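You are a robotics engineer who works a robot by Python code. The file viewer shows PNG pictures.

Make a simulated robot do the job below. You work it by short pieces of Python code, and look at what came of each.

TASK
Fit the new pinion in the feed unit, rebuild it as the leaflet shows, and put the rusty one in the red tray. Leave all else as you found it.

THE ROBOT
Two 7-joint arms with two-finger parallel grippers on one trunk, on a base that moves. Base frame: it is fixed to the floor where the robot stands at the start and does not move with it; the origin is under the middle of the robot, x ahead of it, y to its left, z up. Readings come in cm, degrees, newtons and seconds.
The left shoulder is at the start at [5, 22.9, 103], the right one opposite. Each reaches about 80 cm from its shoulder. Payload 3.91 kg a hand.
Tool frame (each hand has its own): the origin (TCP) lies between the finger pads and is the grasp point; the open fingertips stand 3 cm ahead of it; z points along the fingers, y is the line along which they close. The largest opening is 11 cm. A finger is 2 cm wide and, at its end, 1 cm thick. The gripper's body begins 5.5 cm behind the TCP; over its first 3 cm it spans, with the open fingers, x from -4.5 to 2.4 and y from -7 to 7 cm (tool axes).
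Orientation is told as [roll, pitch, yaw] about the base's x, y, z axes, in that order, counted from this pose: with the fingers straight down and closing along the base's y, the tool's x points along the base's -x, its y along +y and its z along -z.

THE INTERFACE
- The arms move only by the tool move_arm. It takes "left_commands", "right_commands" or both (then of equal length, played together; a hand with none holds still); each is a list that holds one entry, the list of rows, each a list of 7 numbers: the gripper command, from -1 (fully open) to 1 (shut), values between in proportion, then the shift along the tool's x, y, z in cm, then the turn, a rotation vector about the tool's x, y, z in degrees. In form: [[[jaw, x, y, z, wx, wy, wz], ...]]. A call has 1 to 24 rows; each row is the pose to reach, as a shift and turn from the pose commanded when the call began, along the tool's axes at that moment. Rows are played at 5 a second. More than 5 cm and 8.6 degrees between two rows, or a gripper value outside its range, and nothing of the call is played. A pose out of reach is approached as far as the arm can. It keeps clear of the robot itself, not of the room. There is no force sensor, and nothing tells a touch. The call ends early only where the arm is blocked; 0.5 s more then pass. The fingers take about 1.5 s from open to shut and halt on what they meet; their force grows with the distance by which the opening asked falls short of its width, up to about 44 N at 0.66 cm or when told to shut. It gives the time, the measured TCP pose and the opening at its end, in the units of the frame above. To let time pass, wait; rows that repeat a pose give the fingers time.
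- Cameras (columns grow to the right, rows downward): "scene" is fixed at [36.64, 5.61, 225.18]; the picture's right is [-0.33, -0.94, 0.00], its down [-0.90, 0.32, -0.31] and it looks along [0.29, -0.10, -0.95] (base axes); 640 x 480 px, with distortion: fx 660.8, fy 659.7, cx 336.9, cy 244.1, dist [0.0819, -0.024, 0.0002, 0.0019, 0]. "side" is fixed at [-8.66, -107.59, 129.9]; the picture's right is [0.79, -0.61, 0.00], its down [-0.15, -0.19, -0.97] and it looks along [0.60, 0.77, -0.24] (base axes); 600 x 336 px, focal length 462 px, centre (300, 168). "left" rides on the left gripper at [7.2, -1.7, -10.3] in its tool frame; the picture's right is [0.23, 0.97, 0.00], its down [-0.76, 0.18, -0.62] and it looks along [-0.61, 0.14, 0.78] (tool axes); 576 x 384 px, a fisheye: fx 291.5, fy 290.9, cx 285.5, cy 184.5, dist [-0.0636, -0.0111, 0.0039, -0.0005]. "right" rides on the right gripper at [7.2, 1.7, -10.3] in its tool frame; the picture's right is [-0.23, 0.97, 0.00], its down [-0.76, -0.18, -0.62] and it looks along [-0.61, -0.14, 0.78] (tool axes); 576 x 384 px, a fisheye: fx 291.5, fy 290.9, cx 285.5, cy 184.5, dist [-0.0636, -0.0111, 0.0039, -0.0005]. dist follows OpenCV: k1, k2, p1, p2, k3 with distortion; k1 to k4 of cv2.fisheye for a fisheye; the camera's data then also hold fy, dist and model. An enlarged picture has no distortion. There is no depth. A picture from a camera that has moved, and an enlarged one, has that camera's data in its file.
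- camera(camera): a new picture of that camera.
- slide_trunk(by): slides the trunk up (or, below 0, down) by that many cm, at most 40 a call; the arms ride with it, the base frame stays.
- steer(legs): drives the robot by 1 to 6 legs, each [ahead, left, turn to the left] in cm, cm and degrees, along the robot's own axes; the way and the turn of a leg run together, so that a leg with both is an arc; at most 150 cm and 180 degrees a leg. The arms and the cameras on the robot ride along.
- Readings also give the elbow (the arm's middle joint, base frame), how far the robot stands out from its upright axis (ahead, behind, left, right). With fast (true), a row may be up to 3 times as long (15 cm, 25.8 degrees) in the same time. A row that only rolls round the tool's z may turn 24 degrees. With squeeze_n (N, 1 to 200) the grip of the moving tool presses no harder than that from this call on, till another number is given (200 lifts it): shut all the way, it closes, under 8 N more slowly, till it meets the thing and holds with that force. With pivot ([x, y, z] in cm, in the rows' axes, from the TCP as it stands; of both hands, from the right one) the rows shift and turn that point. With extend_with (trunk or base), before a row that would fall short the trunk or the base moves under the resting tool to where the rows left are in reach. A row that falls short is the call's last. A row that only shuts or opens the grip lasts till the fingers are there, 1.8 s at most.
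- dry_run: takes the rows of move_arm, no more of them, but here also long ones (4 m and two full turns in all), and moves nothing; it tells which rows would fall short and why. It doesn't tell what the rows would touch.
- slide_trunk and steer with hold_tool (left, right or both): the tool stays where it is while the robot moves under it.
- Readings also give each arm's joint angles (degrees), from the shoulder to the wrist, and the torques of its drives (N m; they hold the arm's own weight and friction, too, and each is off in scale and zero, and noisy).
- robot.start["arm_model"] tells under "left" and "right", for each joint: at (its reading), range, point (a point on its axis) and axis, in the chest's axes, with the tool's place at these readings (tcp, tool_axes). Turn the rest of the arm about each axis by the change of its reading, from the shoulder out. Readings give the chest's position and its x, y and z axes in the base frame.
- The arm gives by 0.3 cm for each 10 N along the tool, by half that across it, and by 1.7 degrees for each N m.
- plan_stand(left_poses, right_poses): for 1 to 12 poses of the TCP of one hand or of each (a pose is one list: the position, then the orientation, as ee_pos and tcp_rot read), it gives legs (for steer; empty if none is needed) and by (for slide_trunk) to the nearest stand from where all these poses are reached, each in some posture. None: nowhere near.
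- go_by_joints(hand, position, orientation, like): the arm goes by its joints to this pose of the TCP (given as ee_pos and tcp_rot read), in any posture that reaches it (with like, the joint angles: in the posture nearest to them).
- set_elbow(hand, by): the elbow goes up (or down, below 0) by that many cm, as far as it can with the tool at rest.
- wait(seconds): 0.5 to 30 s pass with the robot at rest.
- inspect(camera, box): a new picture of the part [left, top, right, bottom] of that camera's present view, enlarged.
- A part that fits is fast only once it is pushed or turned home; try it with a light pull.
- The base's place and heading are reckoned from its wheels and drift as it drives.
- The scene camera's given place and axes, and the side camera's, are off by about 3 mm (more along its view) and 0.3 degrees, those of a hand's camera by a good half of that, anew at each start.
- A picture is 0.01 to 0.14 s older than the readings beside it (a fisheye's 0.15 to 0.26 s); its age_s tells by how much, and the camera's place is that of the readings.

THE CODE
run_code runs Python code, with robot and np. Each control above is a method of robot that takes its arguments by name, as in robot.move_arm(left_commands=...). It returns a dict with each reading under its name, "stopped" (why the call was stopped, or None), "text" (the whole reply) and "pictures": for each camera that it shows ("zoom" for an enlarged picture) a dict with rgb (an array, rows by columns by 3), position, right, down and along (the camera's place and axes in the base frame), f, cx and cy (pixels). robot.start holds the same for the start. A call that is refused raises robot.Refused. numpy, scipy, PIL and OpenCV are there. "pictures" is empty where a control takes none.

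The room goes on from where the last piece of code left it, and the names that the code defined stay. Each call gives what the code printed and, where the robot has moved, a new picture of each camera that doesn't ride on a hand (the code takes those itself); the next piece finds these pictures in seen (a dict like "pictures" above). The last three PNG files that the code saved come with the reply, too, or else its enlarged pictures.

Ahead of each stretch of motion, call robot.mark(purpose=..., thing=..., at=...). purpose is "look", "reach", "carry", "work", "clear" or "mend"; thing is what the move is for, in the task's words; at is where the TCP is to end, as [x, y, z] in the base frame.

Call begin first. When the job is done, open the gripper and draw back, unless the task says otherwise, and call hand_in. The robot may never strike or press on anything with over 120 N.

Request:
begin()

```text
The code runs in /workdir/runs/start0.
clock: 0.0
left_ee_pos: [33.4, 24.83, 102.38]
left_tcp_rot: [-0.1, 0.0, 0.0]
left_opening: 11.02
left_joint angles: [-15.8, 129.7, 39.2, 120.2, -48.5, 85.0, -132.3]
left_joint torques: [7.07, 5.37, 4.41, -3.27, 0.0, -0.02, 0.03]
left_elbow: [12.2, 46.21, 122.56]
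right_ee_pos: [47.84, -3.98, 100.2]
right_tcp_rot: [0.0, 0.0, -0.1]
right_opening: 11.01
right_joint angles: [103.9, 15.9, -79.9, 79.2, -79.0, 105.8, -113.9]
right_joint torques: [12.45, -0.81, 3.92, -0.45, -0.17, 0.04, -0.01]
right_elbow: [34.45, -29.58, 110.32]
trunk travel left (down, up): [-25.0, 25.3]
robot x, y, heading: [0.12, 0.41, 0.1]
stands out: [52.4, 29.5, 53.3, 36.1]
chest position: [0.03, -0.01, 103.04]
chest axes: [[1.0, 0.0, 0.0], [0.0, 1.0, 0.0], [0.0, 0.0, 1.0]]
at 0 s; pictures: scene, side
```

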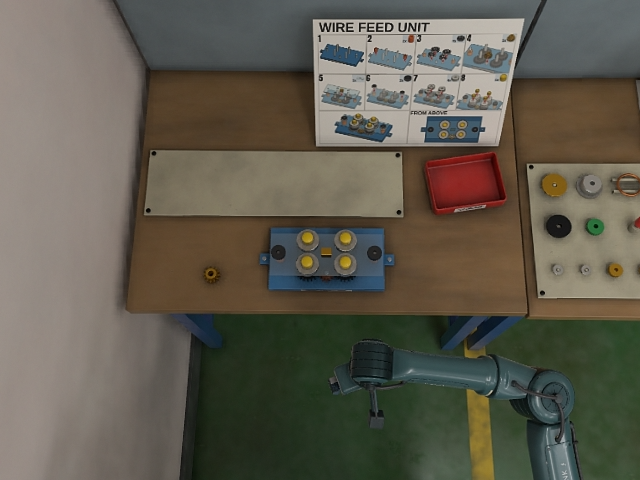

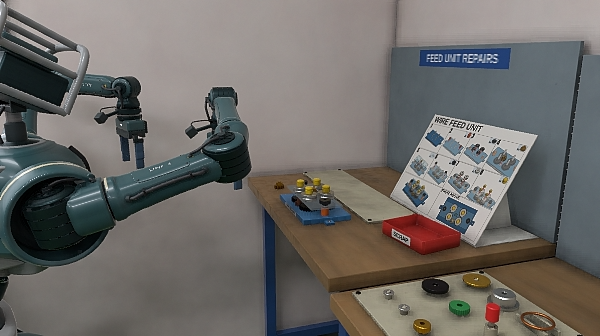

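```python
import numpy as np, cv2
from PIL import Image
print(robot.start.keys())
def save(p,n): Image.fromarray(p['rgb']).save(n)
r=robot.inspect(camera='scene',box=[305,10,530,155]); save(r['pictures']['zoom'],'a.png'); print(r['text'])
r=robot.inspect(camera='scene',box=[250,210,410,310]); save(r['pictures']['zoom'],'b.png')
r=robot.inspect(camera='side',box=[265,160,365,230]); save(r['pictures']['zoom'],'c.png')
print({k:v for k,v in r['pictures']['zoom'].items() if k!='rgb'})
print(robot.start['arm_model'])
```

```text
dict_keys(['stopped', 'text', 'clock', 'left_ee_pos', 'left_tcp_rot', 'left_opening', 'left_joint angles', 'left_joint torques', 'left_elbow', 'right_ee_pos', 'right_tcp_rot', 'right_opening', 'right_joint angles', 'right_joint torques', 'right_elbow', 'trunk travel left (down, up)', 'robot x, y, heading', 'stands out', 'chest position', 'chest axes', 'pictures', 'arm_model'])
2.87 times; it has an f, cx and cy of its own
{'position': array([  -8.66, -107.59,  129.9 ]), 'right': array([ 0.7896, -0.6136,  0.    ]), 'down': array([-0.1464, -0.1884, -0.9711]), 'along': array([ 0.5959,  0.7668, -0.2386]), 'f': 2215.6, 'cx': 228.0, 'cy': 38.4, 'age_s': 0.096}
{'left': {'at': [-15.82, 129.68, 39.23, 120.23, -48.51, 85.01, -132.35], 'range': [[-66.0, 170.0], [-23.0, 147.0], [-147.0, 147.0], [2.0, 144.0], [-164.0, 164.0], [-115.0, 115.0], [-172.0, 172.0]], 'point': [[5.0, 16.46, 0.0], [5.0, 22.9, 0.0], [6.62, 30.06, 5.71], [12.15, 45.95, 19.56], [19.78, 39.81, 20.04], [33.47, 24.79, 18.26], [33.47, 24.79, 12.76]], 'axis': [[0.0, -1.0, 0.0], [0.9621, 0.0, -0.2727], [-0.1741, -0.7697, -0.6143], [0.4459, 0.4946, -0.746], [-0.671, 0.7363, 0.0871], [0.7392, 0.6735, 0.0002], [-0.0001, -0.0002, 1.0]], 'slides': [False, False, False, False, False, False, False], 'tcp':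 [33.47, 24.79, -0.74], 'tool_axes': [[-1.0, 0.0002, -0.0001], [0.0002, 1.0, 0.0002], [0.0001, 0.0002, -1.0]]}, 'right': {'at': [103.91, 15.92, -79.93, 79.23, -79.01, 105.84, -113.93], 'range': [[-66.0, 170.0], [-23.0, 147.0], [-147.0, 147.0], [2.0, 144.0], [-164.0, 164.0], [-115.0, 115.0], [-172.0, 172.0]], 'point': [[5.0, -16.46, 0.0], [5.0, -22.9, 0.0], [13.68, -25.45, 2.15], [34.38, -29.51, 7.64], [39.88, -21.97, 10.63], [47.85, -4.04, 16.22], [47.85, -4.03, 10.72]], 'axis': [[0.0, -1.0, 0.0], [0.2405, 0.0, -0.9707], [0.9334, -0.2744, 0.2313], [-0.2833, -0.1682, 0.9442], [0.3906, 0.8789, 0.2738], [-0.9138, 0.4062, -0.0001], [0.0004, 0.0008, -1.0]], 'slides': [False, False, False, False, False, False, False], 'tcp': [47.85, -4.02, -2.78], 'tool_axes': [[-1.0, 0.0005, -0.0004], [0.0005, 1.0, 0.0008], [0.0004, 0.0008, -1.0]]}}
at 0 s; pictures: a.png, b.png, c.png
```

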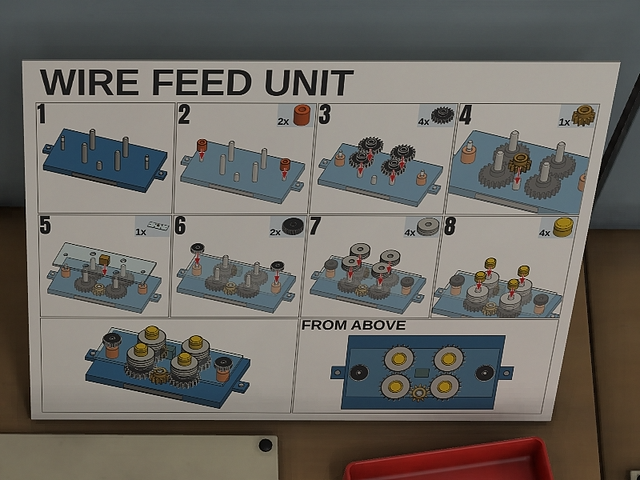

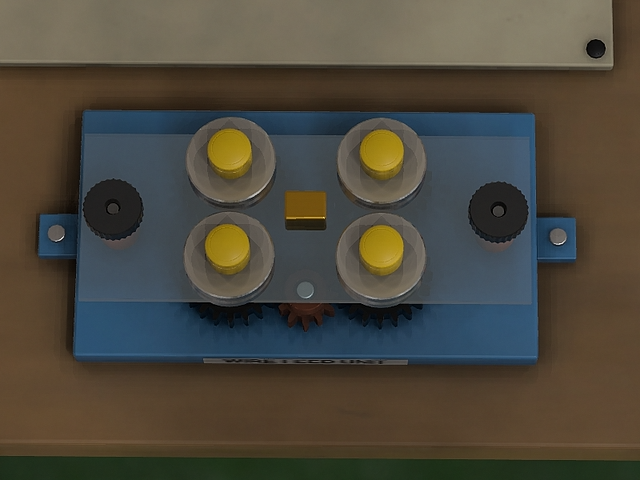

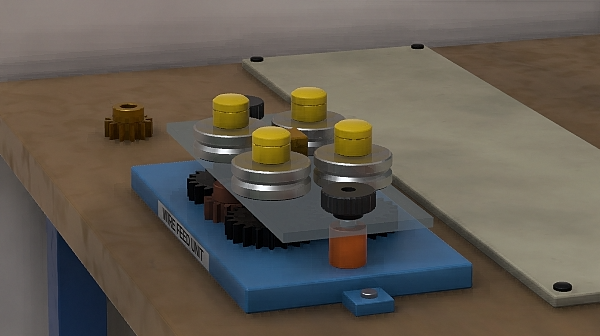

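```python
r=robot.inspect(camera='scene',box=[312,30,420,112]); save(r['pictures']['zoom'],'a.png'); print(r['text'])
r=robot.inspect(camera='scene',box=[412,30,520,112]); save(r['pictures']['zoom'],'b.png')
r=robot.inspect(camera='scene',box=[325,100,495,150]); save(r['pictures']['zoom'],'c.png')
```

```text
5.92 times; it has an f, cx and cy of its own
at 0 s; pictures: a.png, b.png, c.png
```

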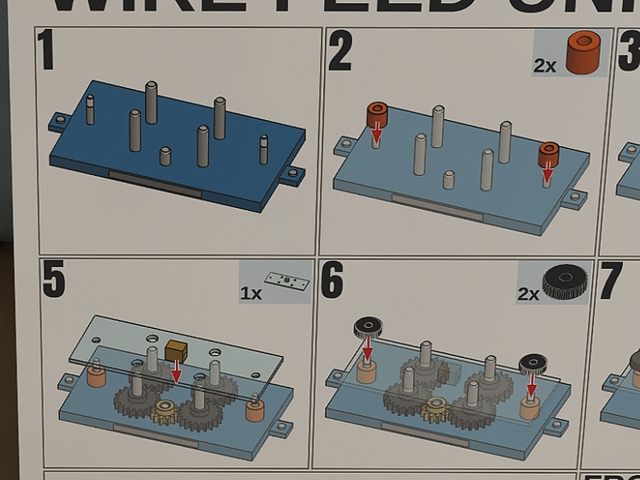

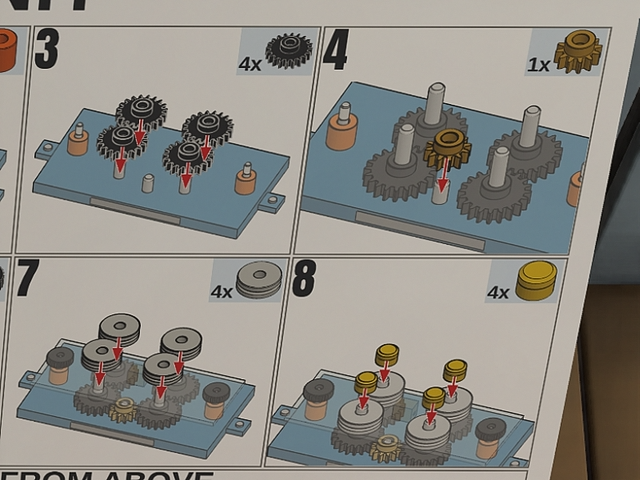

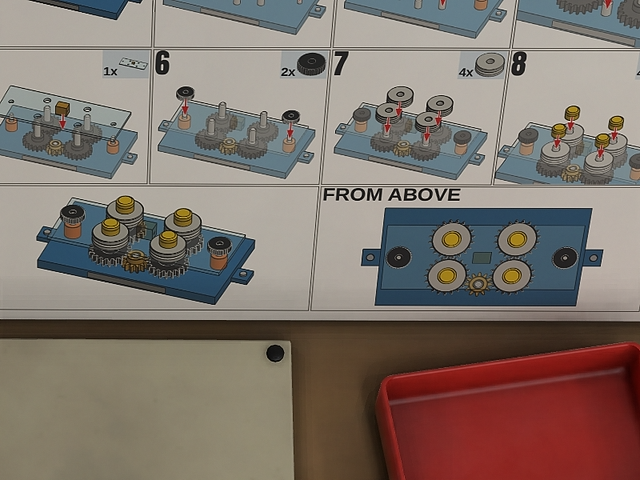

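```python
r=robot.inspect(camera='side',box=[380,105,550,250]); save(r['pictures']['zoom'],'a.png'); print(r['text'])
r=robot.inspect(camera='side',box=[285,170,355,225]); save(r['pictures']['zoom'],'b.png')
r=robot.inspect(camera='scene',box=[130,130,420,320]); save(r['pictures']['zoom'],'c.png')
```

```text
2.32 times; it has an f, cx and cy of its own
at 0 s; pictures: a.png, b.png, c.png
```

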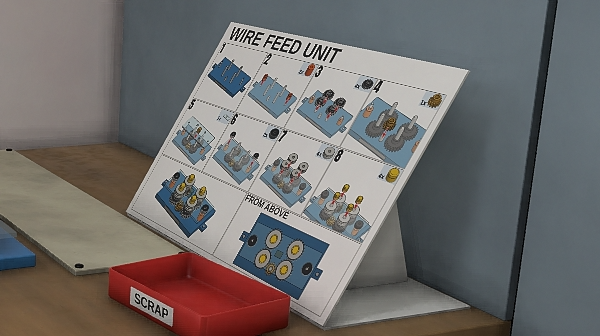

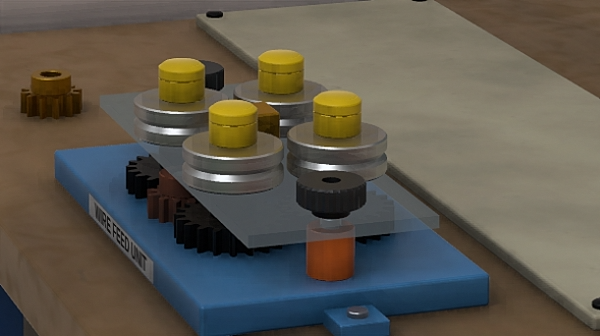

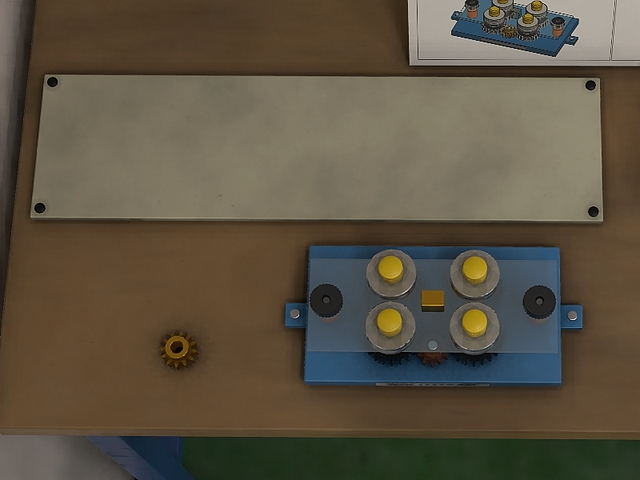

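```python
def zoom(cam,box,n=None):
    p=robot.inspect(camera=cam,box=box)['pictures']['zoom']
    if n: save(p,n)
    return p
def ray(p,u,v):
    d=np.array(p['along'])+np.array(p['right'])*(u-p['cx'])/p['f']+np.array(p['down'])*(v-p['cy'])/p.get('fy',p['f'])
    return np.array(p['position'],float),d/np.linalg.norm(d)
def onz(p,u,v,z):
    o,d=ray(p,u,v); return o+d*(z-o[2])/d[2]
def proj(p,X):
    q=np.array(X,float)-np.array(p['position']); z=q@np.array(p['along'])
    return np.array([p['cx']+p['f']*(q@np.array(p['right']))/z,p['cy']+p.get('fy',p['f'])*(q@np.array(p['down']))/z])
def tri(*obs):
    A=np.zeros((3,3));b=np.zeros(3);R=[]
    for p,u,v in obs:
        o,d=ray(p,u,v);M=np.eye(3)-np.outer(d,d);A+=M;b+=M@o;R.append((M,o))
    X=np.linalg.solve(A,b)
    return X,[round(float(np.linalg.norm(M@(X-o))),2) for M,o in R]
np.set_printoptions(precision=2,suppress=True)
S1=zoom('scene',[255,215,335,295],'a.png')
S2=zoom('scene',[320,215,400,295],'b.png')
D1=zoom('side',[275,170,360,225],'c.png')
for p in (S1,S2,D1): print(p['rgb'].shape,{k:v for k,v in p.items() if k!='rgb'})
```

```text
(480, 640, 3) {'position': array([ 36.64,   5.61, 225.18]), 'right': array([-0.33, -0.94,  0.  ]), 'down': array([-0.9 ,  0.32, -0.31]), 'along': array([ 0.29, -0.1 , -0.95]), 'f': 3958.6, 'cx': 570.9, 'cy': 174.7, 'age_s': 0.1}
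(480, 640, 3) {'position': array([ 36.64,   5.61, 225.18]), 'right': array([-0.33, -0.94,  0.  ]), 'down': array([-0.9 ,  0.32, -0.31]), 'along': array([ 0.29, -0.1 , -0.95]), 'f': 3958.6, 'cx': 181.8, 'cy': 174.7, 'age_s': 0.1}
(336, 600, 3) {'position': array([  -8.66, -107.59,  129.9 ]), 'right': array([ 0.79, -0.61,  0.  ]), 'down': array([-0.15, -0.19, -0.97]), 'along': array([ 0.6 ,  0.77, -0.24]), 'f': 2819.8, 'cx': 193.1, 'cy': -12.2, 'age_s': 0.096}
at 0 s; pictures: a.png, b.png, c.png
```

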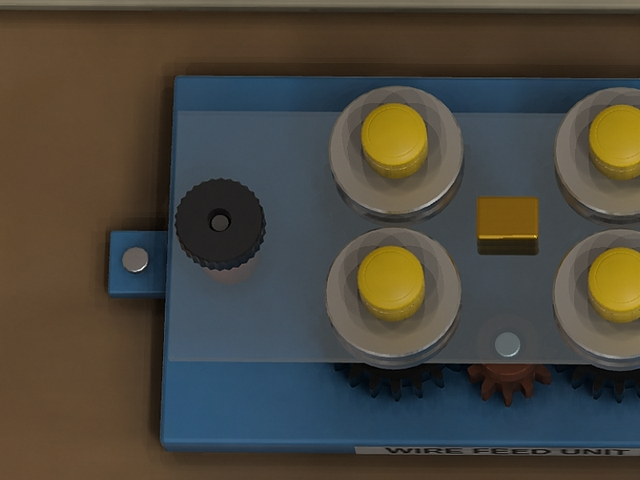

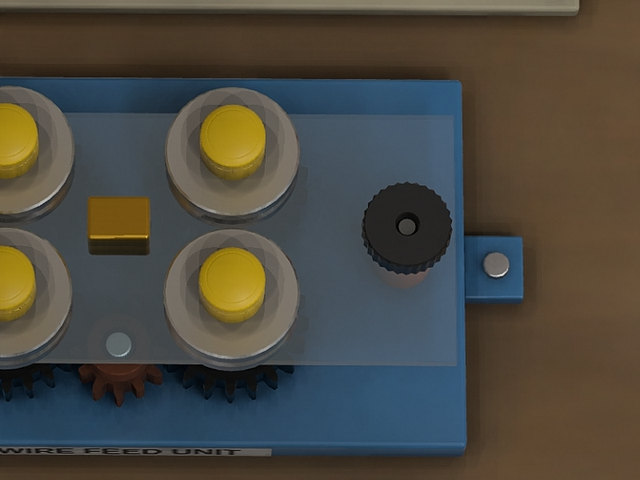

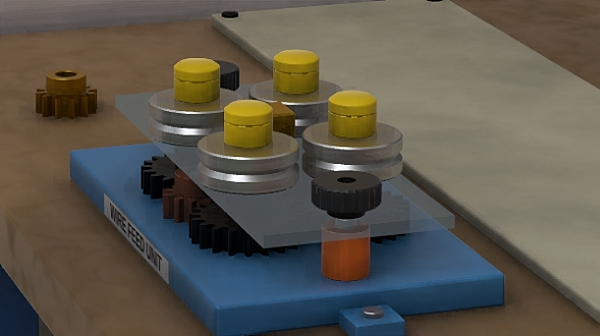

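```python
F={'capFL':((S1,391,277),(D1,197,65)),'capBL':((S1,394,134),(D1,296,57)),'capFR':((S2,232,277),(D1,248,107)),'capBR':((S2,233,135),(D1,352,98)),
'nutR':((S2,407,224),(D1,346,180)),'boltR':((S2,496,264),(D1,373,311)),
'covFR':((S2,457,364),(D1,264,236)),'covBR':((S2,453,116),(D1,455,214)),'covFL':((S1,168,360),(D1,115,95)),
'baseFR':((S2,466,444),(D1,217,307)),'baseBR':((S2,461,81),(D1,503,274)),'baseFL':((S1,161,440),(D1,70,151))}
P={}
for k,v in F.items():
    X,e=tri(*v);P[k]=X;print(k,X,e)
S3=zoom('scene',[180,244,240,304],'a.png')
D2=zoom('side',[265,172,305,198],'b.png')
D3=zoom('side',[310,190,345,222],'c.png')
print(S3['f'],D2['f'],D3['f'])
```

```text
capFL [74.98 -1.21 92.87] [0.6, 0.6]
capBL [79.92 -2.98 92.85] [0.61, 0.61]
capFR [72.24 -8.72 92.93] [0.65, 0.65]
capBR [ 77.15 -10.5   92.92] [0.64, 0.64]
nutR [ 72.55 -15.43  90.97] [0.65, 0.65]
boltR [ 71.38 -18.77  85.9 ] [0.67, 0.67]
covFR [ 67.57 -15.58  89.34] [0.6, 0.6]
covBR [ 76.28 -18.69  89.44] [0.61, 0.61]
covFL [75.84  6.99 89.28] [0.52, 0.52]
baseFR [ 65.27 -15.25  86.43] [0.68, 0.68]
baseBR [ 78.28 -19.94  86.49] [0.68, 0.68]
baseFL [73.87  8.2  86.3 ] [0.61, 0.61]
5291.0 5965.0 4846.6
at 0 s; pictures: a.png, b.png, c.png
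```

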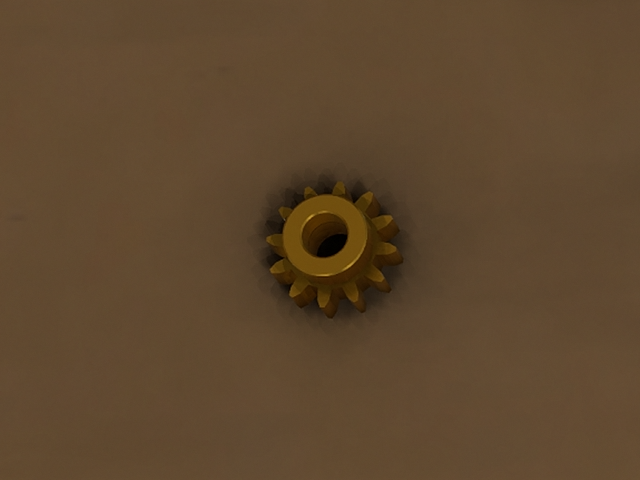

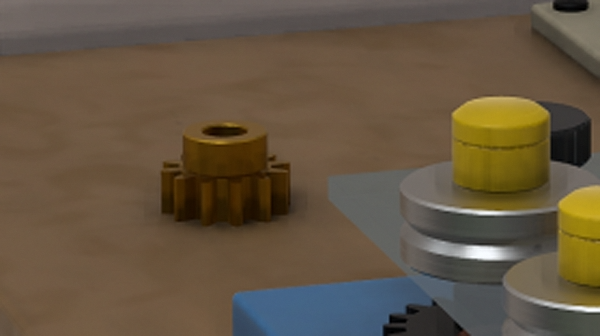

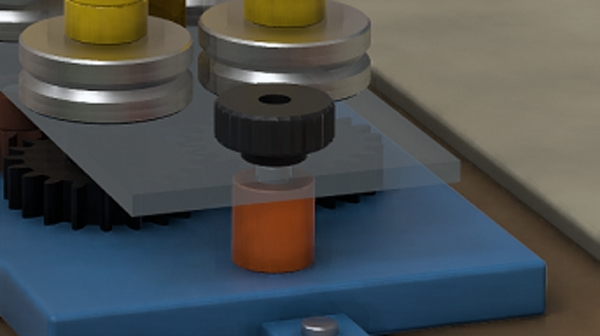

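```python
L0=robot.camera(camera='left')['pictures']['left']; save(L0,'a.png')
R0=robot.camera(camera='right')['pictures']['right']; save(R0,'b.png')
print({k:v for k,v in L0.items() if k!='rgb'})
G=zoom('side',[85,90,175,180],'c.png')
sc=robot.start['pictures']['scene']
print({k:v for k,v in sc.items() if k!='rgb'})
def rayd(p,u,v):
    K=np.array([[p['f'],0,p['cx']],[0,p.get('fy',p['f']),p['cy']],[0,0,1.]])
    if 'dist' in p:
        if len(p['dist'])==4: x,y=cv2.fisheye.undistortPoints(np.array([[[u,v]]],float),K,np.array(p['dist'],float))[0,0]
        else: x,y=cv2.undistortPoints(np.array([[[u,v]]],float),K,np.array(p['dist'],float))[0,0]
    else: x,y=(u-K[0,2])/K[0,0],(v-K[1,2])/K[1,1]
    d=np.array(p['along'])+x*np.array(p['right'])+y*np.array(p['down'])
    return np.array(p['position'],float),d/np.linalg.norm(d)
ray=rayd
C0=np.array([76.07,-5.85]); th=np.radians(-20.1)
ev=np.array([np.cos(th),np.sin(th)]); eu=np.array([np.sin(th),-np.cos(th)])
def uv(X): d=np.array(X[:2])-C0; return np.array([d@eu,d@ev])
for n,(a,b,z) in {'tableFL':(127,309,84.8),'tableFR':(527,313,84.8),'tableBL':(150,71,84.8),'matFL':(144,215,85.2),'matFR':(404,217,85.2),'matBR':(402,152,85.2),'matBL':(149,150,85.2),
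 'trayFL':(434,211,89),'trayFR':(507,201,89),'trayBR':(496,152,89),'trayBL':(424,161,89),'leafL':(316,146,85),'leafR':(499,146,85),'wall1':(183,478,0),'wall2':(193,338,0),'leg':(455,348,0),'pin':(210,273,87)}.items():
    X=onz(sc,a,b,z);print(n,X,uv(X))
print(tri((S3,325,235),(D2,225,130)))
```

```text
{'position': array([ 26.28,  23.08, 112.63]), 'right': array([-0.23,  0.97,  0.  ]), 'down': array([0.76, 0.18, 0.62]), 'along': array([ 0.61,  0.14, -0.78]), 'f': 291.5, 'cx': 285.5, 'cy': 184.5, 'fy': 290.9, 'dist': array([-0.06, -0.01,  0.  , -0.  ]), 'model': 'fisheye', 'age_s': 0.177}
{'position': array([ 36.64,   5.61, 225.18]), 'right': array([-0.33, -0.94,  0.  ]), 'down': array([-0.9 ,  0.32, -0.31]), 'along': array([ 0.29, -0.1 , -0.95]), 'f': 660.8, 'cx': 336.9, 'cy': 244.1, 'fy': 659.7, 'dist': array([ 0.08, -0.02,  0.  ,  0.  ,  0.  ]), 'model': 'radial', 'age_s': 0.1}
tableFL [80.67 37.86 84.8 ] [-42.63 -10.7 ]
tableFR [ 51.14 -42.72  84.8 ] [ 43.2  -10.74]
tableBL [135.93  18.24  84.8 ] [-43.2   47.94]
matFL [100.26  29.01  85.2 ] [-41.05  10.74]
matFR [ 80.27 -25.92  85.2 ] [17.41 10.84]
matBR [ 95.45 -31.33  85.2 ] [17.27 26.96]
matBL [115.49  23.85  85.2 ] [-41.44  26.82]
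trayFL [ 78.19 -31.77  89.  ] [23.61 10.9 ]
trayFR [ 75.01 -47.67  89.  ] [39.64 13.37]
trayBR [ 86.71 -50.16  89.  ] [37.96 25.22]
trayBL [ 90.11 -34.17  89.  ] [21.77 22.92]
leafL [103.72 -13.02  85.  ] [-2.77 28.43]
leafR [ 89.35 -53.06  85.  ] [39.77 28.7 ]
wall1 [47.92 53.56  0.  ] [-46.12 -46.85]
wall2 [89.9  38.78  0.  ] [-46.67  -2.35]
leg [ 56.88 -44.04   0.  ] [42.46 -4.89]
pin [81.72 18.73 87.  ] [-25.02  -3.15]
(array([81.11, 18.88, 86.92]), [0.54, 0.54])
at 0 s; pictures: a.png, b.png, c.png
```

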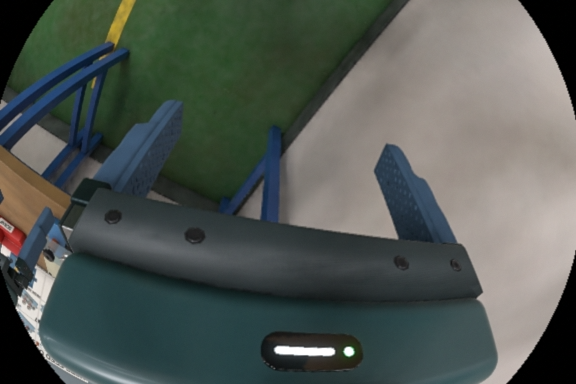

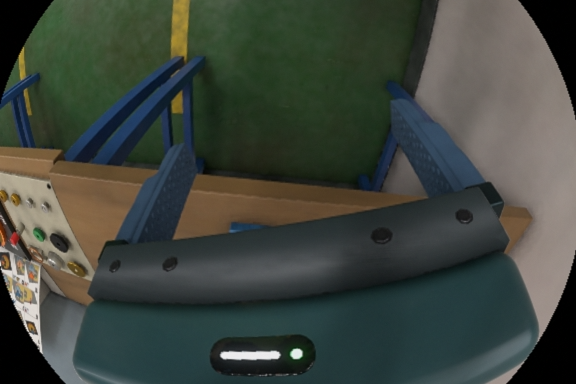

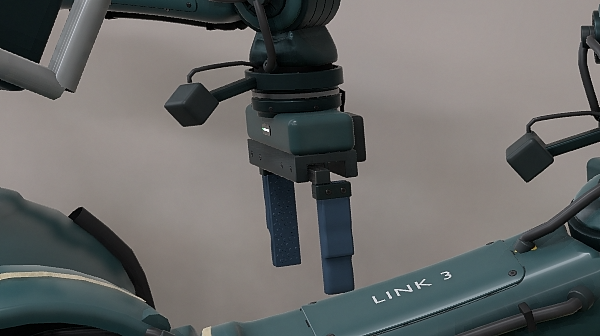

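```python
from scipy.spatial.transform import Rotation as Ro
from scipy.optimize import least_squares
AM=robot.start['arm_model']
Rb0=np.diag([-1.,1,-1])
def Rof(rpy): return Ro.from_euler('xyz',rpy,degrees=True).as_matrix()@Rb0
def rpyof(R): return Ro.from_matrix(R@Rb0).as_euler('xyz',degrees=True)
def fk(hand,q):
    m=AM[hand];R=np.eye(3);t=np.zeros(3);el=None
    for i in range(7):
        a=np.array(m['axis'][i]);a=a/np.linalg.norm(a);p=np.array(m['point'][i])
        if i==3: el=R@p+t
        Ri=Ro.from_rotvec(a*np.radians(q[i]-m['at'][i])).as_matrix()
        t=R@(p-Ri@p)+t;R=R@Ri
    return R@np.array(m['tcp'])+t,R@np.array(m['tool_axes']).T,el
def ik(hand,p,R,q0):
    rg=np.array(AM[hand]['range']).copy(); rg[6]=[-400,400]
    def f(q):
        t,Rq,_=fk(hand,q)
        return np.r_[t-p,30*Ro.from_matrix(Rq@R.T).as_rotvec(),0.002*(q-q0)[:6]]
    s=least_squares(f,np.clip(q0,rg[:,0]+.1,rg[:,1]-.1),bounds=(rg[:,0],rg[:,1]))
    return s.x,np.linalg.norm(s.fun[:6])
q0=np.array(AM['left']['at'])
def test(u0,v0,dh,zc):
    fw=np.array([np.sin(np.radians(dh)),np.cos(np.radians(dh))]);lf=np.array([-fw[1],fw[0]])
    print('stand',u0,v0,dh,'shoulder',np.array([u0,v0])+5*fw+22.9*lf)
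    for n,(u,v,z,y) in dict(FL=(-4,-2.6,94,0),BR=(4,2.6,99,0),pin=(0,-4.3,90,0),nL=(-10.2,0,93,0),nR=(10.2,0,93,0),m1=(-11,14,89,0),m2=(12,14,89,0),m3=(-10,21,89,0),m4=(12,21,99,0),cov=(-27,16,89,90),new=(-25,-3,89,0),tray=(27,16,96,0)).items():
        d=np.array([u-u0,v-v0]);p=np.array([d@fw,d@lf,z-zc])
        q,e=ik('left',p,Rof([0,0,y+dh]),q0);print('  ',n,q.round(0),round(e,2),fk('left',q)[2])
test(20,-41,8,113)
```

```text
stand 20 -41 8 shoulder [ -1.98 -32.86]
   FL [ -35.  121.   25.  128.  -77.   64. -121.] 0.0 [16.08 48.92 12.86]
   BR [ -41.  140.   37.  115.  -61.   63. -122.] 0.0 [22.25 41.79 17.62]
   pin [ -46.  129.   29.  131.  -84.   55. -108.] 0.0 [20.84 46.33 12.84]
   nL [ -30.  113.   18.  120.  -79.   67. -134.] 0.0 [13.17 51.1  10.16]
   nR [ -55.  147.   46.  118.  -71.   58. -104.] 0.0 [27.69 38.58 14.3 ]
   m1 [ -59.  134.   28.   84.  -60.   58. -154.] 0.0 [24.9  44.5  10.13]
   m2 [ -66.  147.   49.   94.  -70.   59. -123.] 5.05 [30.04 38.51  9.72]
   m3 [ -66.  147.   25.   63.  -43.   59. -168.] 0.59 [29.91 39.08  9.1 ]
   m4 [ -66.  147.   62.   79.  -68.   74. -133.] 6.42 [30.01 38.31 10.1 ]
   cov [-65. 127.  27.  59. -52.  65. -94.] 0.0 [23.14 47.23  6.64]
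   new [ -44.   75.   43.  111. -100.   92. -162.] 0.0 [ 1.5  53.23 -5.74]
   tray [ -66.  147.   65.   97.  -72.   63. -114.] 14.5 [30.   38.27 10.21]
at 0 s; pictures: none, as the robot has not moved
```

```python
qr=np.array(AM['right']['at']); print(fk('left',qr))
q0=np.array([100,35,-90,100,-70,90,-130.])
test(20,-41,8,113)
test(22,-41,12,108)
q0=np.array([100,35,-90,100,110,-90,50.])
test(22,-41,12,108)
r=robot.plan_stand(left_poses=[[75,-1.2,92,0,0,-20],[81.4,18.8,88,0,0,0],[81,-37,95,0,0,-20],[95,-8,89,0,0,-20]]); print(r['text'])
```

```text
(array([47.85,  4.01, -2.79]), array([[-1., -0.,  0.],
       [-0.,  1., -0.],
       [-0., -0., -1.]]), array([34.38, 29.51,  7.64]))
stand 20 -41 8 shoulder [ -1.98 -32.86]
   FL [  96.   74.  -97.  128.  -89.   88. -118.] 0.0 [15.4  52.16  0.86]
   BR [ 101.   54.  -94.  115.  -82.   92. -112.] 0.0 [24.32 46.93  3.73]
   pin [  92.   67. -101.  131.  -96.   83. -108.] 0.0 [18.74 50.76  0.03]
   nL [  95.   81.  -97.  120.  -91.   88. -132.] 0.0 [12.02 53.16  0.34]
   nR [ 95.  45. -98. 118. -89.  84. -99.] 0.0 [28.36 43.29  1.9 ]
   m1 [  91.   60. -101.   84.  -88.   80. -148.] 0.0 [22.36 48.66  0.06]
   m2 [  91.   30. -101.   80.  -87.   80. -122.] 0.0 [32.75 36.86  0.16]
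   m3 [  90.   46. -101.   61.  -84.   81. -158.] 0.0 [28.03 43.75 -0.25]
   m4 [  99.   20.  -98.   55.  -80.   91. -138.] 0.0 [34.42 31.87  4.36]
   cov [  90.   64. -101.   59.  -84.   81.  -87.] 0.0 [20.58 49.78 -0.3 ]
   new [  90.   99.  -99.  111.  -93.   81. -160.] 0.0 [ 1.94 53.81 -0.28]
   tray [  96.    2.  -98.   51.  -80.   88. -124.] 0.0 [35.91 21.99  2.97]
stand 22 -41 12 shoulder [  0.64 -31.35]
   FL [ 101.   84.  -90.  130.  -82.   97. -122.] 0.0 [10.16 53.52  0.98]
   BR [ 106.   63.  -90.  116.  -77.  100. -113.] 0.0 [20.25 49.59  4.48]
   pin [  97.   79.  -95.  135.  -88.   90. -112.] 0.0 [12.92 52.93  0.78]
   nL [  99.   90.  -91.  121.  -86.   97. -136.] 0.0 [ 7.   53.9   0.29]
   nR [ 100.   55.  -94.  122.  -82.   91. -101.] 0.0 [24.3  47.    3.42]
   m1 [  96.   69.  -98.   88.  -88.   88. -150.] 0.0 [17.83 51.17  1.16]
   m2 [  96.   41.  -99.   88.  -85.   85. -121.] 0.0 [29.71 41.58  2.32]
   m3 [  96.   55. -100.   66.  -85.   87. -158.] 0.0 [24.13 47.32  1.62]
   m4 [ 104.   30.  -97.   61.  -79.   96. -137.] 0.0 [32.12 36.56  6.57]
   cov [ 96.  72. -99.  60. -87.  88. -90.] 0.0 [16.62 51.69  0.95]
   new [  93.  108.  -92.  110.  -91.   91. -166.] 0.0 [-2.65 53.   -0.46]
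   tray [ 101.   13.  -97.   61.  -79.   92. -120.] 0.0 [35.15 27.79  5.69]
stand 22 -41 12 shoulder [  0.64 -31.35]
   FL [101.  84. -90. 130.  98. -97.  58.] 0.0 [10.16 53.52  0.98]
   BR [ 106.   63.  -90.  116.  103. -100.   67.] 0.0 [20.25 49.59  4.47]
   pin [ 97.  79. -95. 135.  92. -90.  68.] 0.0 [12.92 52.93  0.78]
   nL [ 99.  90. -91. 121.  94. -97.  44.] 0.0 [ 7.   53.9   0.29]
   nR [100.  55. -94. 122.  98. -91.  79.] 0.0 [24.3  47.    3.42]
   m1 [ 96.  69. -98.  88.  92. -88.  30.] 0.0 [17.83 51.17  1.15]
   m2 [ 96.  41. -99.  88.  95. -85.  59.] 0.0 [29.72 41.58  2.32]
   m3 [  96.   55. -100.   66.   95.  -87.   22.] 0.0 [24.13 47.32  1.62]
   m4 [104.  30. -97.  61. 101. -96.  43.] 0.0 [32.12 36.56  6.57]
   cov [ 96.  72. -99.  60.  93. -88.  90.] 0.0 [16.62 51.69  0.95]
   new [ 93. 108. -92. 110.  89. -91.  14.] 0.0 [-2.65 53.   -0.46]
   tray [101.  13. -97.  61. 101. -92.  60.] 0.0 [35.15 27.79  5.69]
legs: [[30.0, -7.5, 0.0], [0.0, 0.0, -60.0]]
by: 0.0
at 0 s; pictures: scene, side
```

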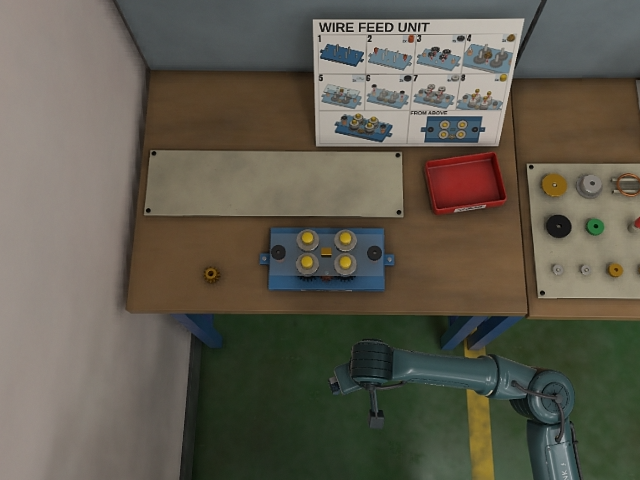

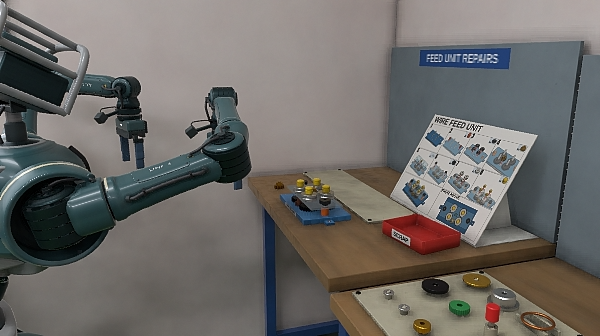

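```python
robot.mark(purpose='reach',thing='feed unit',at=[71,-3,110])
r=robot.slide_trunk(by=8); print(r['text'])
r=robot.steer(legs=[[32.3,-5.1,-25]]); print(r['text'])
print(uv(r['robot x, y, heading']))
```

```text
clock: 1.5
left_ee_pos: [33.51, 24.86, 110.09]
left_tcp_rot: [-0.1, 0.0, 0.0]
left_opening: 11.02
left_joint angles: [-15.8, 129.8, 39.0, 120.2, -48.5, 84.8, -132.4]
left_joint torques: [7.37, 5.84, 4.72, -3.49, 0.1, 0.04, -0.02]
left_elbow: [12.31, 45.86, 130.53]
right_ee_pos: [47.87, -3.99, 108.24]
right_tcp_rot: [0.0, 0.0, -0.2]
right_opening: 11.01
right_joint angles: [103.9, 15.9, -80.0, 79.2, -79.0, 105.8, -114.0]
right_joint torques: [13.12, -1.58, 3.49, -0.45, -0.05, 0.21, 0.04]
right_elbow: [34.32, -29.43, 118.55]
trunk travel left (down, up): [-33.0, 17.3]
robot x, y, heading: [0.12, 0.41, 0.1]
stands out: [52.4, 29.5, 53.3, 36.1]
chest position: [0.02, 0.04, 111.01]
chest axes: [[1.0, 0.0, -0.0002], [0.0, 1.0, -0.0001], [0.0002, 0.0001, 1.0]]
clock: 4.0
left_ee_pos: [71.24, -3.66, 110.21]
left_tcp_rot: [0.0, 0.0, -25.3]
left_opening: 11.02
left_joint angles: [-15.8, 129.8, 39.1, 120.2, -48.4, 84.9, -132.4]
left_joint torques: [7.16, 4.99, 4.47, -3.26, 0.0, -0.03, 0.0]
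left_elbow: [61.09, 24.65, 130.51]
right_ee_pos: [71.85, -35.91, 108.3]
right_tcp_rot: [0.0, 0.1, -25.3]
right_opening: 11.01
right_joint angles: [104.0, 15.9, -80.0, 79.1, -79.0, 105.8, -114.0]
right_joint torques: [12.7, -1.04, 3.89, -0.12, -0.16, 0.01, 0.02]
right_elbow: [48.82, -53.13, 118.18]
trunk travel left (down, up): [-33.0, 17.3]
robot x, y, heading: [30.21, -11.93, -25.4]
stands out: [52.4, 29.5, 53.2, 36.0]
chest position: [30.28, -11.76, 111.05]
chest axes: [[0.9042, -0.427, -0.0003], [0.427, 0.9042, 0.0001], [0.0002, -0.0002, 1.0]]
[ 21.47 -40.98]
at 4 s; pictures: scene, side
```

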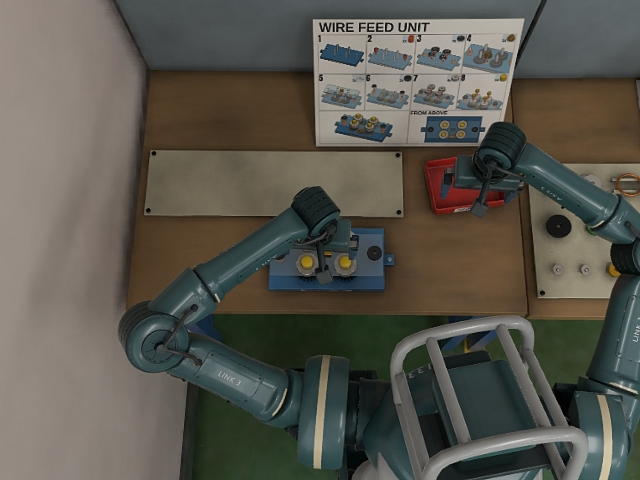

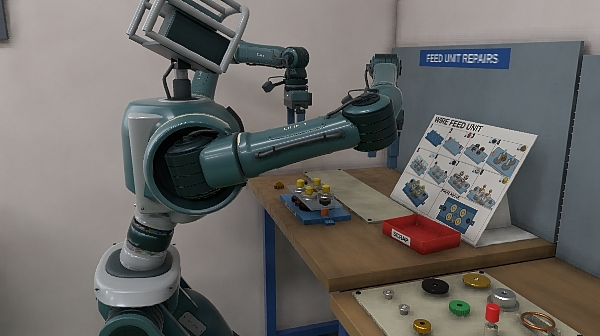

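```python
last=r
LA=robot.camera(camera='left'); print(LA['text']); LA=LA['pictures']['left']; save(LA,'a.png')
np.set_printoptions(precision=3,suppress=True)
print({k:v for k,v in LA.items() if k!='rgb'})
ZA=zoom('left',[130,0,440,207],'b.png')
print({k:v for k,v in ZA.items() if k!='rgb'})
```

```text
taken
{'position': array([ 64.05,  -2.14, 120.49]), 'right': array([0.21 , 0.978, 0.002]), 'down': array([ 0.764, -0.165,  0.624]), 'along': array([ 0.611, -0.13 , -0.781]), 'f': 291.5, 'cx': 285.5, 'cy': 184.5, 'fy': 290.9, 'dist': array([-0.064, -0.011,  0.004, -0.001]), 'model': 'fisheye', 'age_s': 0.201}
{'position': array([ 64.05,  -2.14, 120.49]), 'right': array([0.21 , 0.978, 0.002]), 'down': array([ 0.764, -0.165,  0.624]), 'along': array([ 0.611, -0.13 , -0.781]), 'f': 374.7, 'cx': 289.1, 'cy': 443.2, 'age_s': 0.201}
at 4 s; pictures: a.png, b.png
```

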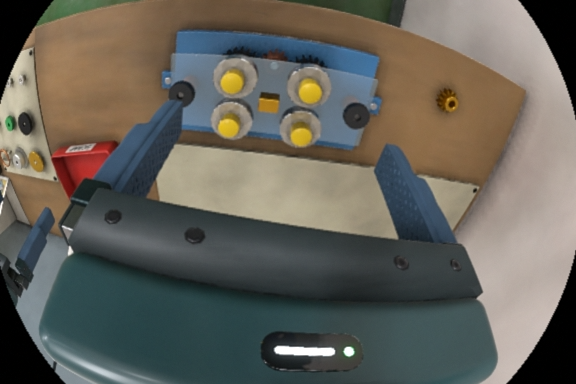

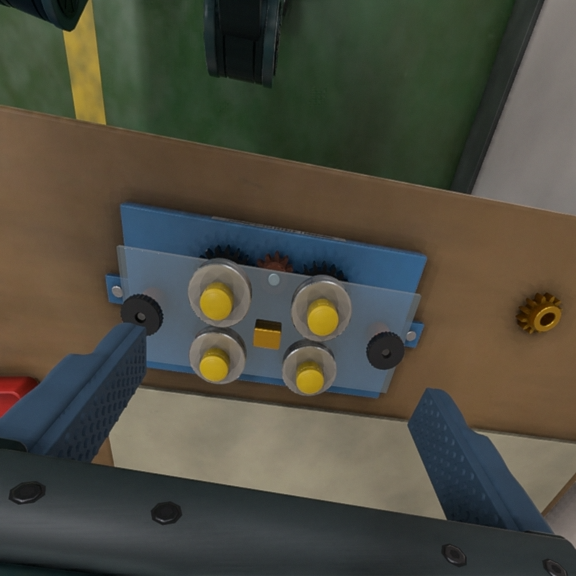

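```python
def projd(p,X):
    X=np.atleast_2d(np.array(X,float));q=X-np.array(p['position'])
    c=np.c_[q@p['right'],q@p['down'],q@p['along']]
    x=c[:,0]/c[:,2];y=c[:,1]/c[:,2]
    if 'dist' in p:
        k=p['dist'];r=np.hypot(x,y)+1e-12
        if len(k)==4:
            t=np.arctan(r);td=t*(1+k[0]*t**2+k[1]*t**4+k[2]*t**6+k[3]*t**8);x,y=x*td/r,y*td/r
        else:
            s=1+k[0]*r**2+k[1]*r**4+k[4]*r**6
            x,y=x*s+2*k[2]*x*y+k[3]*(r*r+2*x*x),y*s+k[2]*(r*r+2*y*y)+2*k[3]*x*y
    return np.c_[p['cx']+p['f']*x,p['cy']+p.get('fy',p['f'])*y]
def W(u,v,z): return np.r_[C0+u*eu+v*ev,z]
def T(X): return np.r_[uv(X),X[2]]
def zoomat(cam,X,rad,n=None,full=None):
    p=full or robot.camera(camera=cam)['pictures'][cam]
    c=projd(p,X)[0];d=np.linalg.norm(np.array(X)-p['position']);h=max(p['f']*rad/d,10)
    H,Wd=p['rgb'].shape[:2]
    box=[max(0,c[0]-h),max(0,c[1]-h),min(Wd,c[0]+h),min(H,c[1]+h)]
    return zoom(cam,[int(round(b)) for b in box],n)
ZA1=zoomat('left',W(0,0,92),8,'a.png',LA)
ZA2=zoom('left',[140,80,210,150],'b.png')
ZA3=zoom('left',[360,125,430,195],'c.png')
ZA4=zoomat('left',W(-25,-3,86),4,None,LA)
ZA5=zoomat('left',W(-10,0,90),6,None,LA)
ZA6=zoomat('left',W(10,0,90),6,None,LA)
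for p in (ZA1,ZA2,ZA3):print({k:v for k,v in p.items() if k!='rgb'})
RA=last
Rt=Rof(last['left_tcp_rot']);pt=np.array(last['left_ee_pos'])
for p,s in ((ZA2,1),(ZA3,1)):
    for sy in (-1,1):
        print(sy,projd(p,[pt+Rt@np.array([x,sy*5.51,3]) for x in (-1,1)]).round(1).tolist())
```

```text
{'position': array([ 64.05,  -2.14, 120.49]), 'right': array([0.21 , 0.978, 0.002]), 'down': array([ 0.764, -0.165,  0.624]), 'along': array([ 0.611, -0.13 , -0.781]), 'f': 950.0, 'cx': 332.3, 'cy': 577.7, 'age_s': 0.201}
{'position': array([ 64.05,  -2.14, 120.49]), 'right': array([0.21 , 0.978, 0.002]), 'down': array([ 0.764, -0.165,  0.624]), 'along': array([ 0.611, -0.13 , -0.781]), 'f': 1763.9, 'cx': 1047.8, 'cy': 773.6, 'age_s': 0.201}
{'position': array([ 64.05,  -2.14, 120.49]), 'right': array([0.21 , 0.978, 0.002]), 'down': array([ 0.764, -0.165,  0.624]), 'along': array([ 0.611, -0.13 , -0.781]), 'f': 1915.4, 'cx': -503.4, 'cy': 472.2, 'age_s': 0.201}
-1 [[380.2, 444.0], [379.8, 216.5]]
1 [[1601.5, 686.5], [1699.0, 502.3]]
-1 [[-1228.3, 114.3], [-1228.8, -132.7]]
1 [[97.9, 377.7], [203.8, 177.6]]
at 4 s; pictures: a.png, b.png, c.png
```

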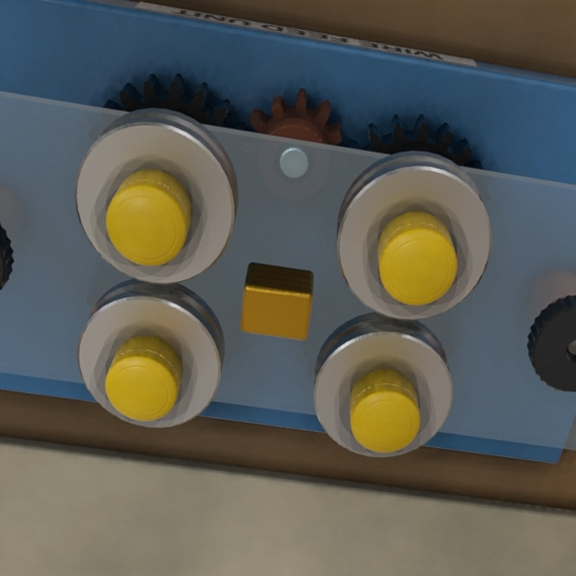

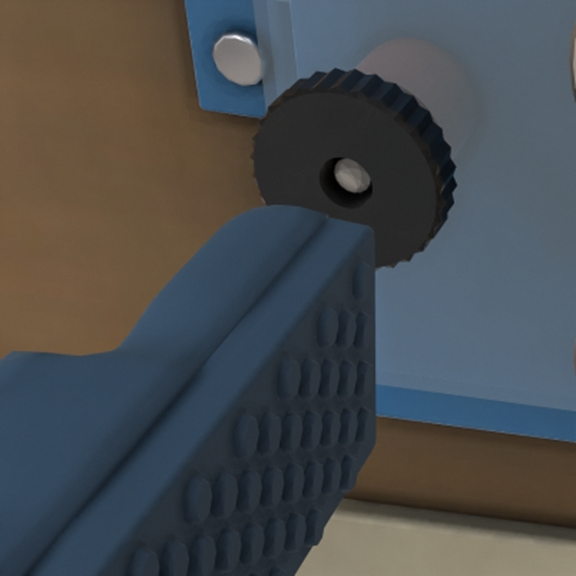

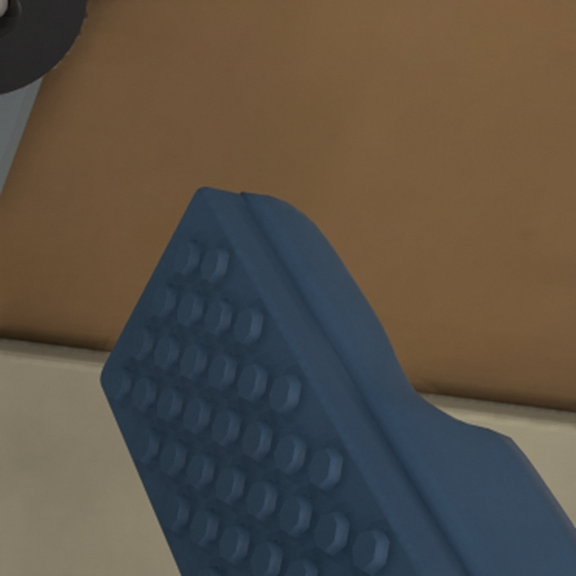

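```python
def ortho(p,cu,cv,z,half,N=720,n=None,grid=1.0,marks=()):
    s=np.linspace(-half,half,N)
    U,V=np.meshgrid(cu+s,cv-s)
    X=np.c_[C0[0]+U.ravel()*eu[0]+V.ravel()*ev[0],C0[1]+U.ravel()*eu[1]+V.ravel()*ev[1],np.full(U.size,z)]
    m=projd(p,X).astype(np.float32).reshape(N,N,2)-0.5
    im=cv2.remap(p['rgb'],m[...,0],m[...,1],cv2.INTER_CUBIC)
    raw=im.copy();k=(N-1)/(2*half)
    px=lambda u,v:(int(round((u-cu+half)*k)),int(round((cv+half-v)*k)))
    if grid:
        for g in np.arange(np.ceil((cu-half)/grid),(cu+half)/grid)*grid:
            x=px(g,0)[0];cv2.line(im,(x,0),(x,8),(255,255,255),1);cv2.putText(im,'%g'%round(g,2),(x-8,20),0,.4,(255,255,255),1)
        for g in np.arange(np.ceil((cv-half)/grid),(cv+half)/grid)*grid:
            y=px(0,g)[1];cv2.line(im,(0,y),(8,y),(255,255,255),1);cv2.putText(im,'%g'%round(g,2),(10,y+4),0,.4,(255,255,255),1)
    for (u,v,r_) in marks:
        c=(int(round((u-cu+half)*k*16)),int(round((cv+half-v)*k*16)))
        cv2.circle(im,c,int(r_*k*16),(0,255,0),1,cv2.LINE_AA,4);cv2.drawMarker(im,px(u,v),(255,0,0),0,8,1)
    if n: Image.fromarray(im).save(n)
    return im
from scipy.ndimage import map_coordinates, gaussian_filter1d, gaussian_filter
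def Wn(u,v,z): 
    u=np.asarray(u,float).ravel();v=np.asarray(v,float).ravel()
    return np.c_[C0[0]+u*eu[0]+v*ev[0],C0[1]+u*eu[1]+v*ev[1],np.broadcast_to(z,u.shape)]
def circ(p,cu,cv,z,r,w=0.2,ang=(0,360),fixr=False,it=2,sign=0,chan=None):
    im=p['rgb'].astype(float)
    if chan is not None: im=(im@np.array(chan))[...,None]
    for _ in range(it):
        a=np.radians(np.linspace(ang[0],ang[1],90));rs=r+np.linspace(-w,w,61)
        U=cu+np.outer(np.cos(a),rs);V=cv+np.outer(np.sin(a),rs)
        m=projd(p,Wn(U,V,z))-0.5
        pr=np.stack([map_coordinates(im[...,c],[m[:,1],m[:,0]],order=1,mode='nearest').reshape(U.shape) for c in range(im.shape[2])],-1)
        g=gaussian_filter1d(pr,2,axis=1,order=1)
        g=np.linalg.norm(g,axis=2) if sign==0 else sign*g.sum(2)
        j=g[:,3:-3].argmax(1)+3;rr=rs[j]
        pu=cu+rr*np.cos(a);pv=cv+rr*np.sin(a)
        f=lambda x:np.hypot(pu-x[0],pv-x[1])-(r if fixr else x[2])
        s=least_squares(f,[cu,cv,r],loss='cauchy',f_scale=0.015)
        cu,cv=s.x[:2];r=r if fixr else s.x[2];w=max(w*0.6,0.08)
    return np.array([cu,cv,r,np.median(abs(s.fun))])
_=ortho(ZA1,0,0,91.0,7.5,n='a.png')
_=ortho(ZA1,0,0,92.9,7.5,n='b.png')
```

```text
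at 4 s; pictures: a.png, b.png
```

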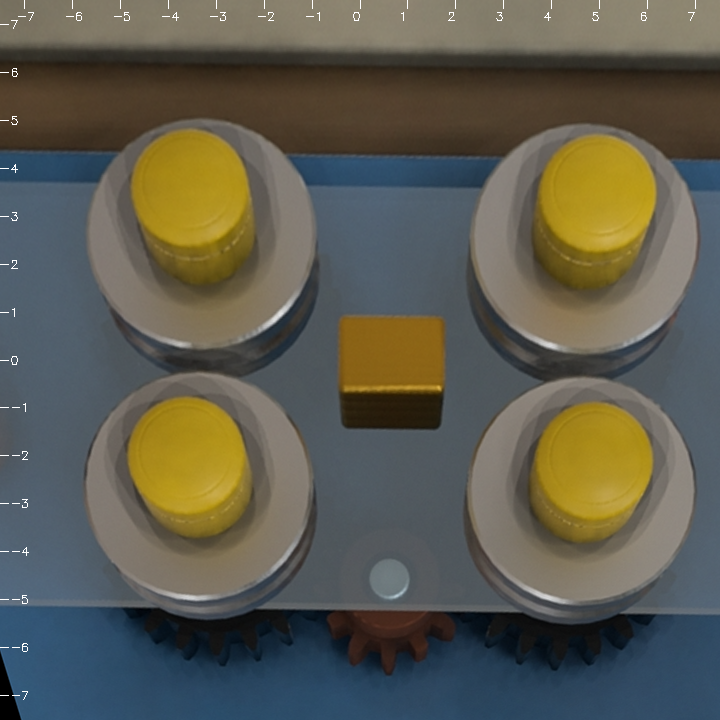

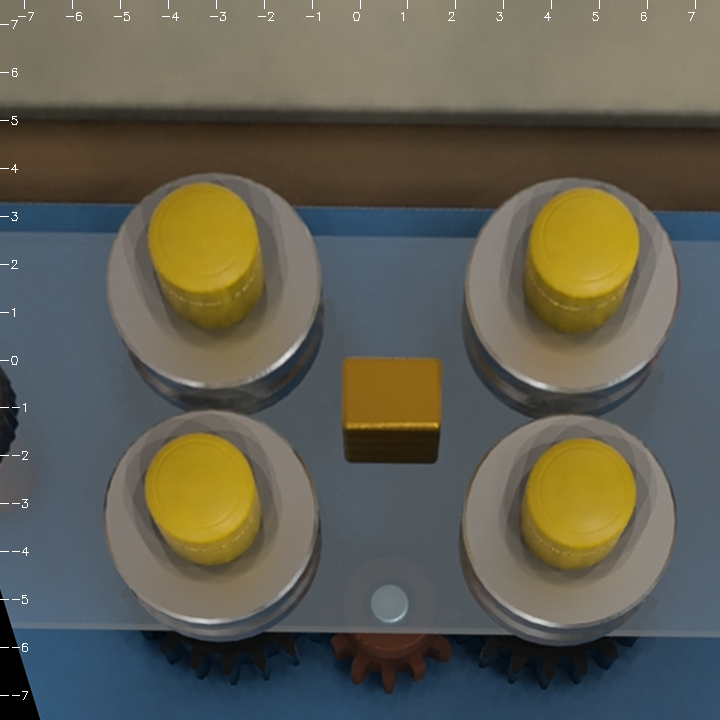

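```python
YAW=-20.8
def toChest(X,r):
    A=np.array(r['chest axes']);return A@(np.array(X)-np.array(r['chest position'])),A
def ikb(hand,X,yaw,q0,r=None,R=None):
    p,A=toChest(X,r or last);return ik(hand,p,A@(Rof([0,0,yaw]) if R is None else R),np.array(q0,float))
X=W(-3.3,-2.65,102)
q,e=ikb('left',X,YAW,[100,60,-92,115,-82,95,-120]);print(q,e,fk('left',q)[2])
robot.mark(purpose='reach',thing='yellow cap',at=W(-3.3,-2.65,94.5).tolist())
r=robot.go_by_joints(hand='left',position=X.tolist(),orientation=[0,0,YAW],like=q.tolist());print(r['text']);last=r
print(X,T(r['left_ee_pos']))
LB=robot.camera(camera='left')['pictures']['left'];save(LB,'a.png')
ZB1=zoomat('left',W(0.7,0,92),8,'b.png',LB);RB=last
```

```text
[ 105.881   68.505  -87.751  122.437  -75.781  101.101 -120.083] 0.0001577701378005938 [17.694 51.01   3.702]
clock: 8.5
left_ee_pos: [74.7, -1.94, 102.0]
left_tcp_rot: [-0.1, -0.2, -21.0]
left_opening: 11.02
left_joint angles: [103.0, 68.5, -84.2, 122.6, -76.2, 102.2, -119.8]
left_joint torques: [8.69, -1.0, 5.65, -0.63, -0.07, -0.08, 0.03]
left_elbow: [68.33, 26.68, 114.35]
right_ee_pos: [71.87, -35.91, 108.32]
right_tcp_rot: [0.0, 0.1, -25.3]
right_opening: 11.01
right_joint angles: [104.5, 15.9, -80.7, 79.1, -78.4, 105.4, -114.1]
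right_joint torques: [12.57, -0.62, 3.54, -0.16, -0.2, 0.05, 0.05]
right_elbow: [48.9, -53.16, 118.76]
trunk travel left (down, up): [-33.0, 17.3]
robot x, y, heading: [30.26, -11.95, -25.4]
stands out: [52.4, 29.5, 57.3, 36.0]
chest position: [30.3, -11.77, 111.04]
chest axes: [[0.9042, -0.4272, 0.0], [0.4272, 0.9042, 0.0], [0.0, 0.0, 1.0]]
[ 74.715  -1.84  102.   ] [ -3.201  -2.63  102.   ]
at 9 s; pictures: scene, side, a.png, b.png
```

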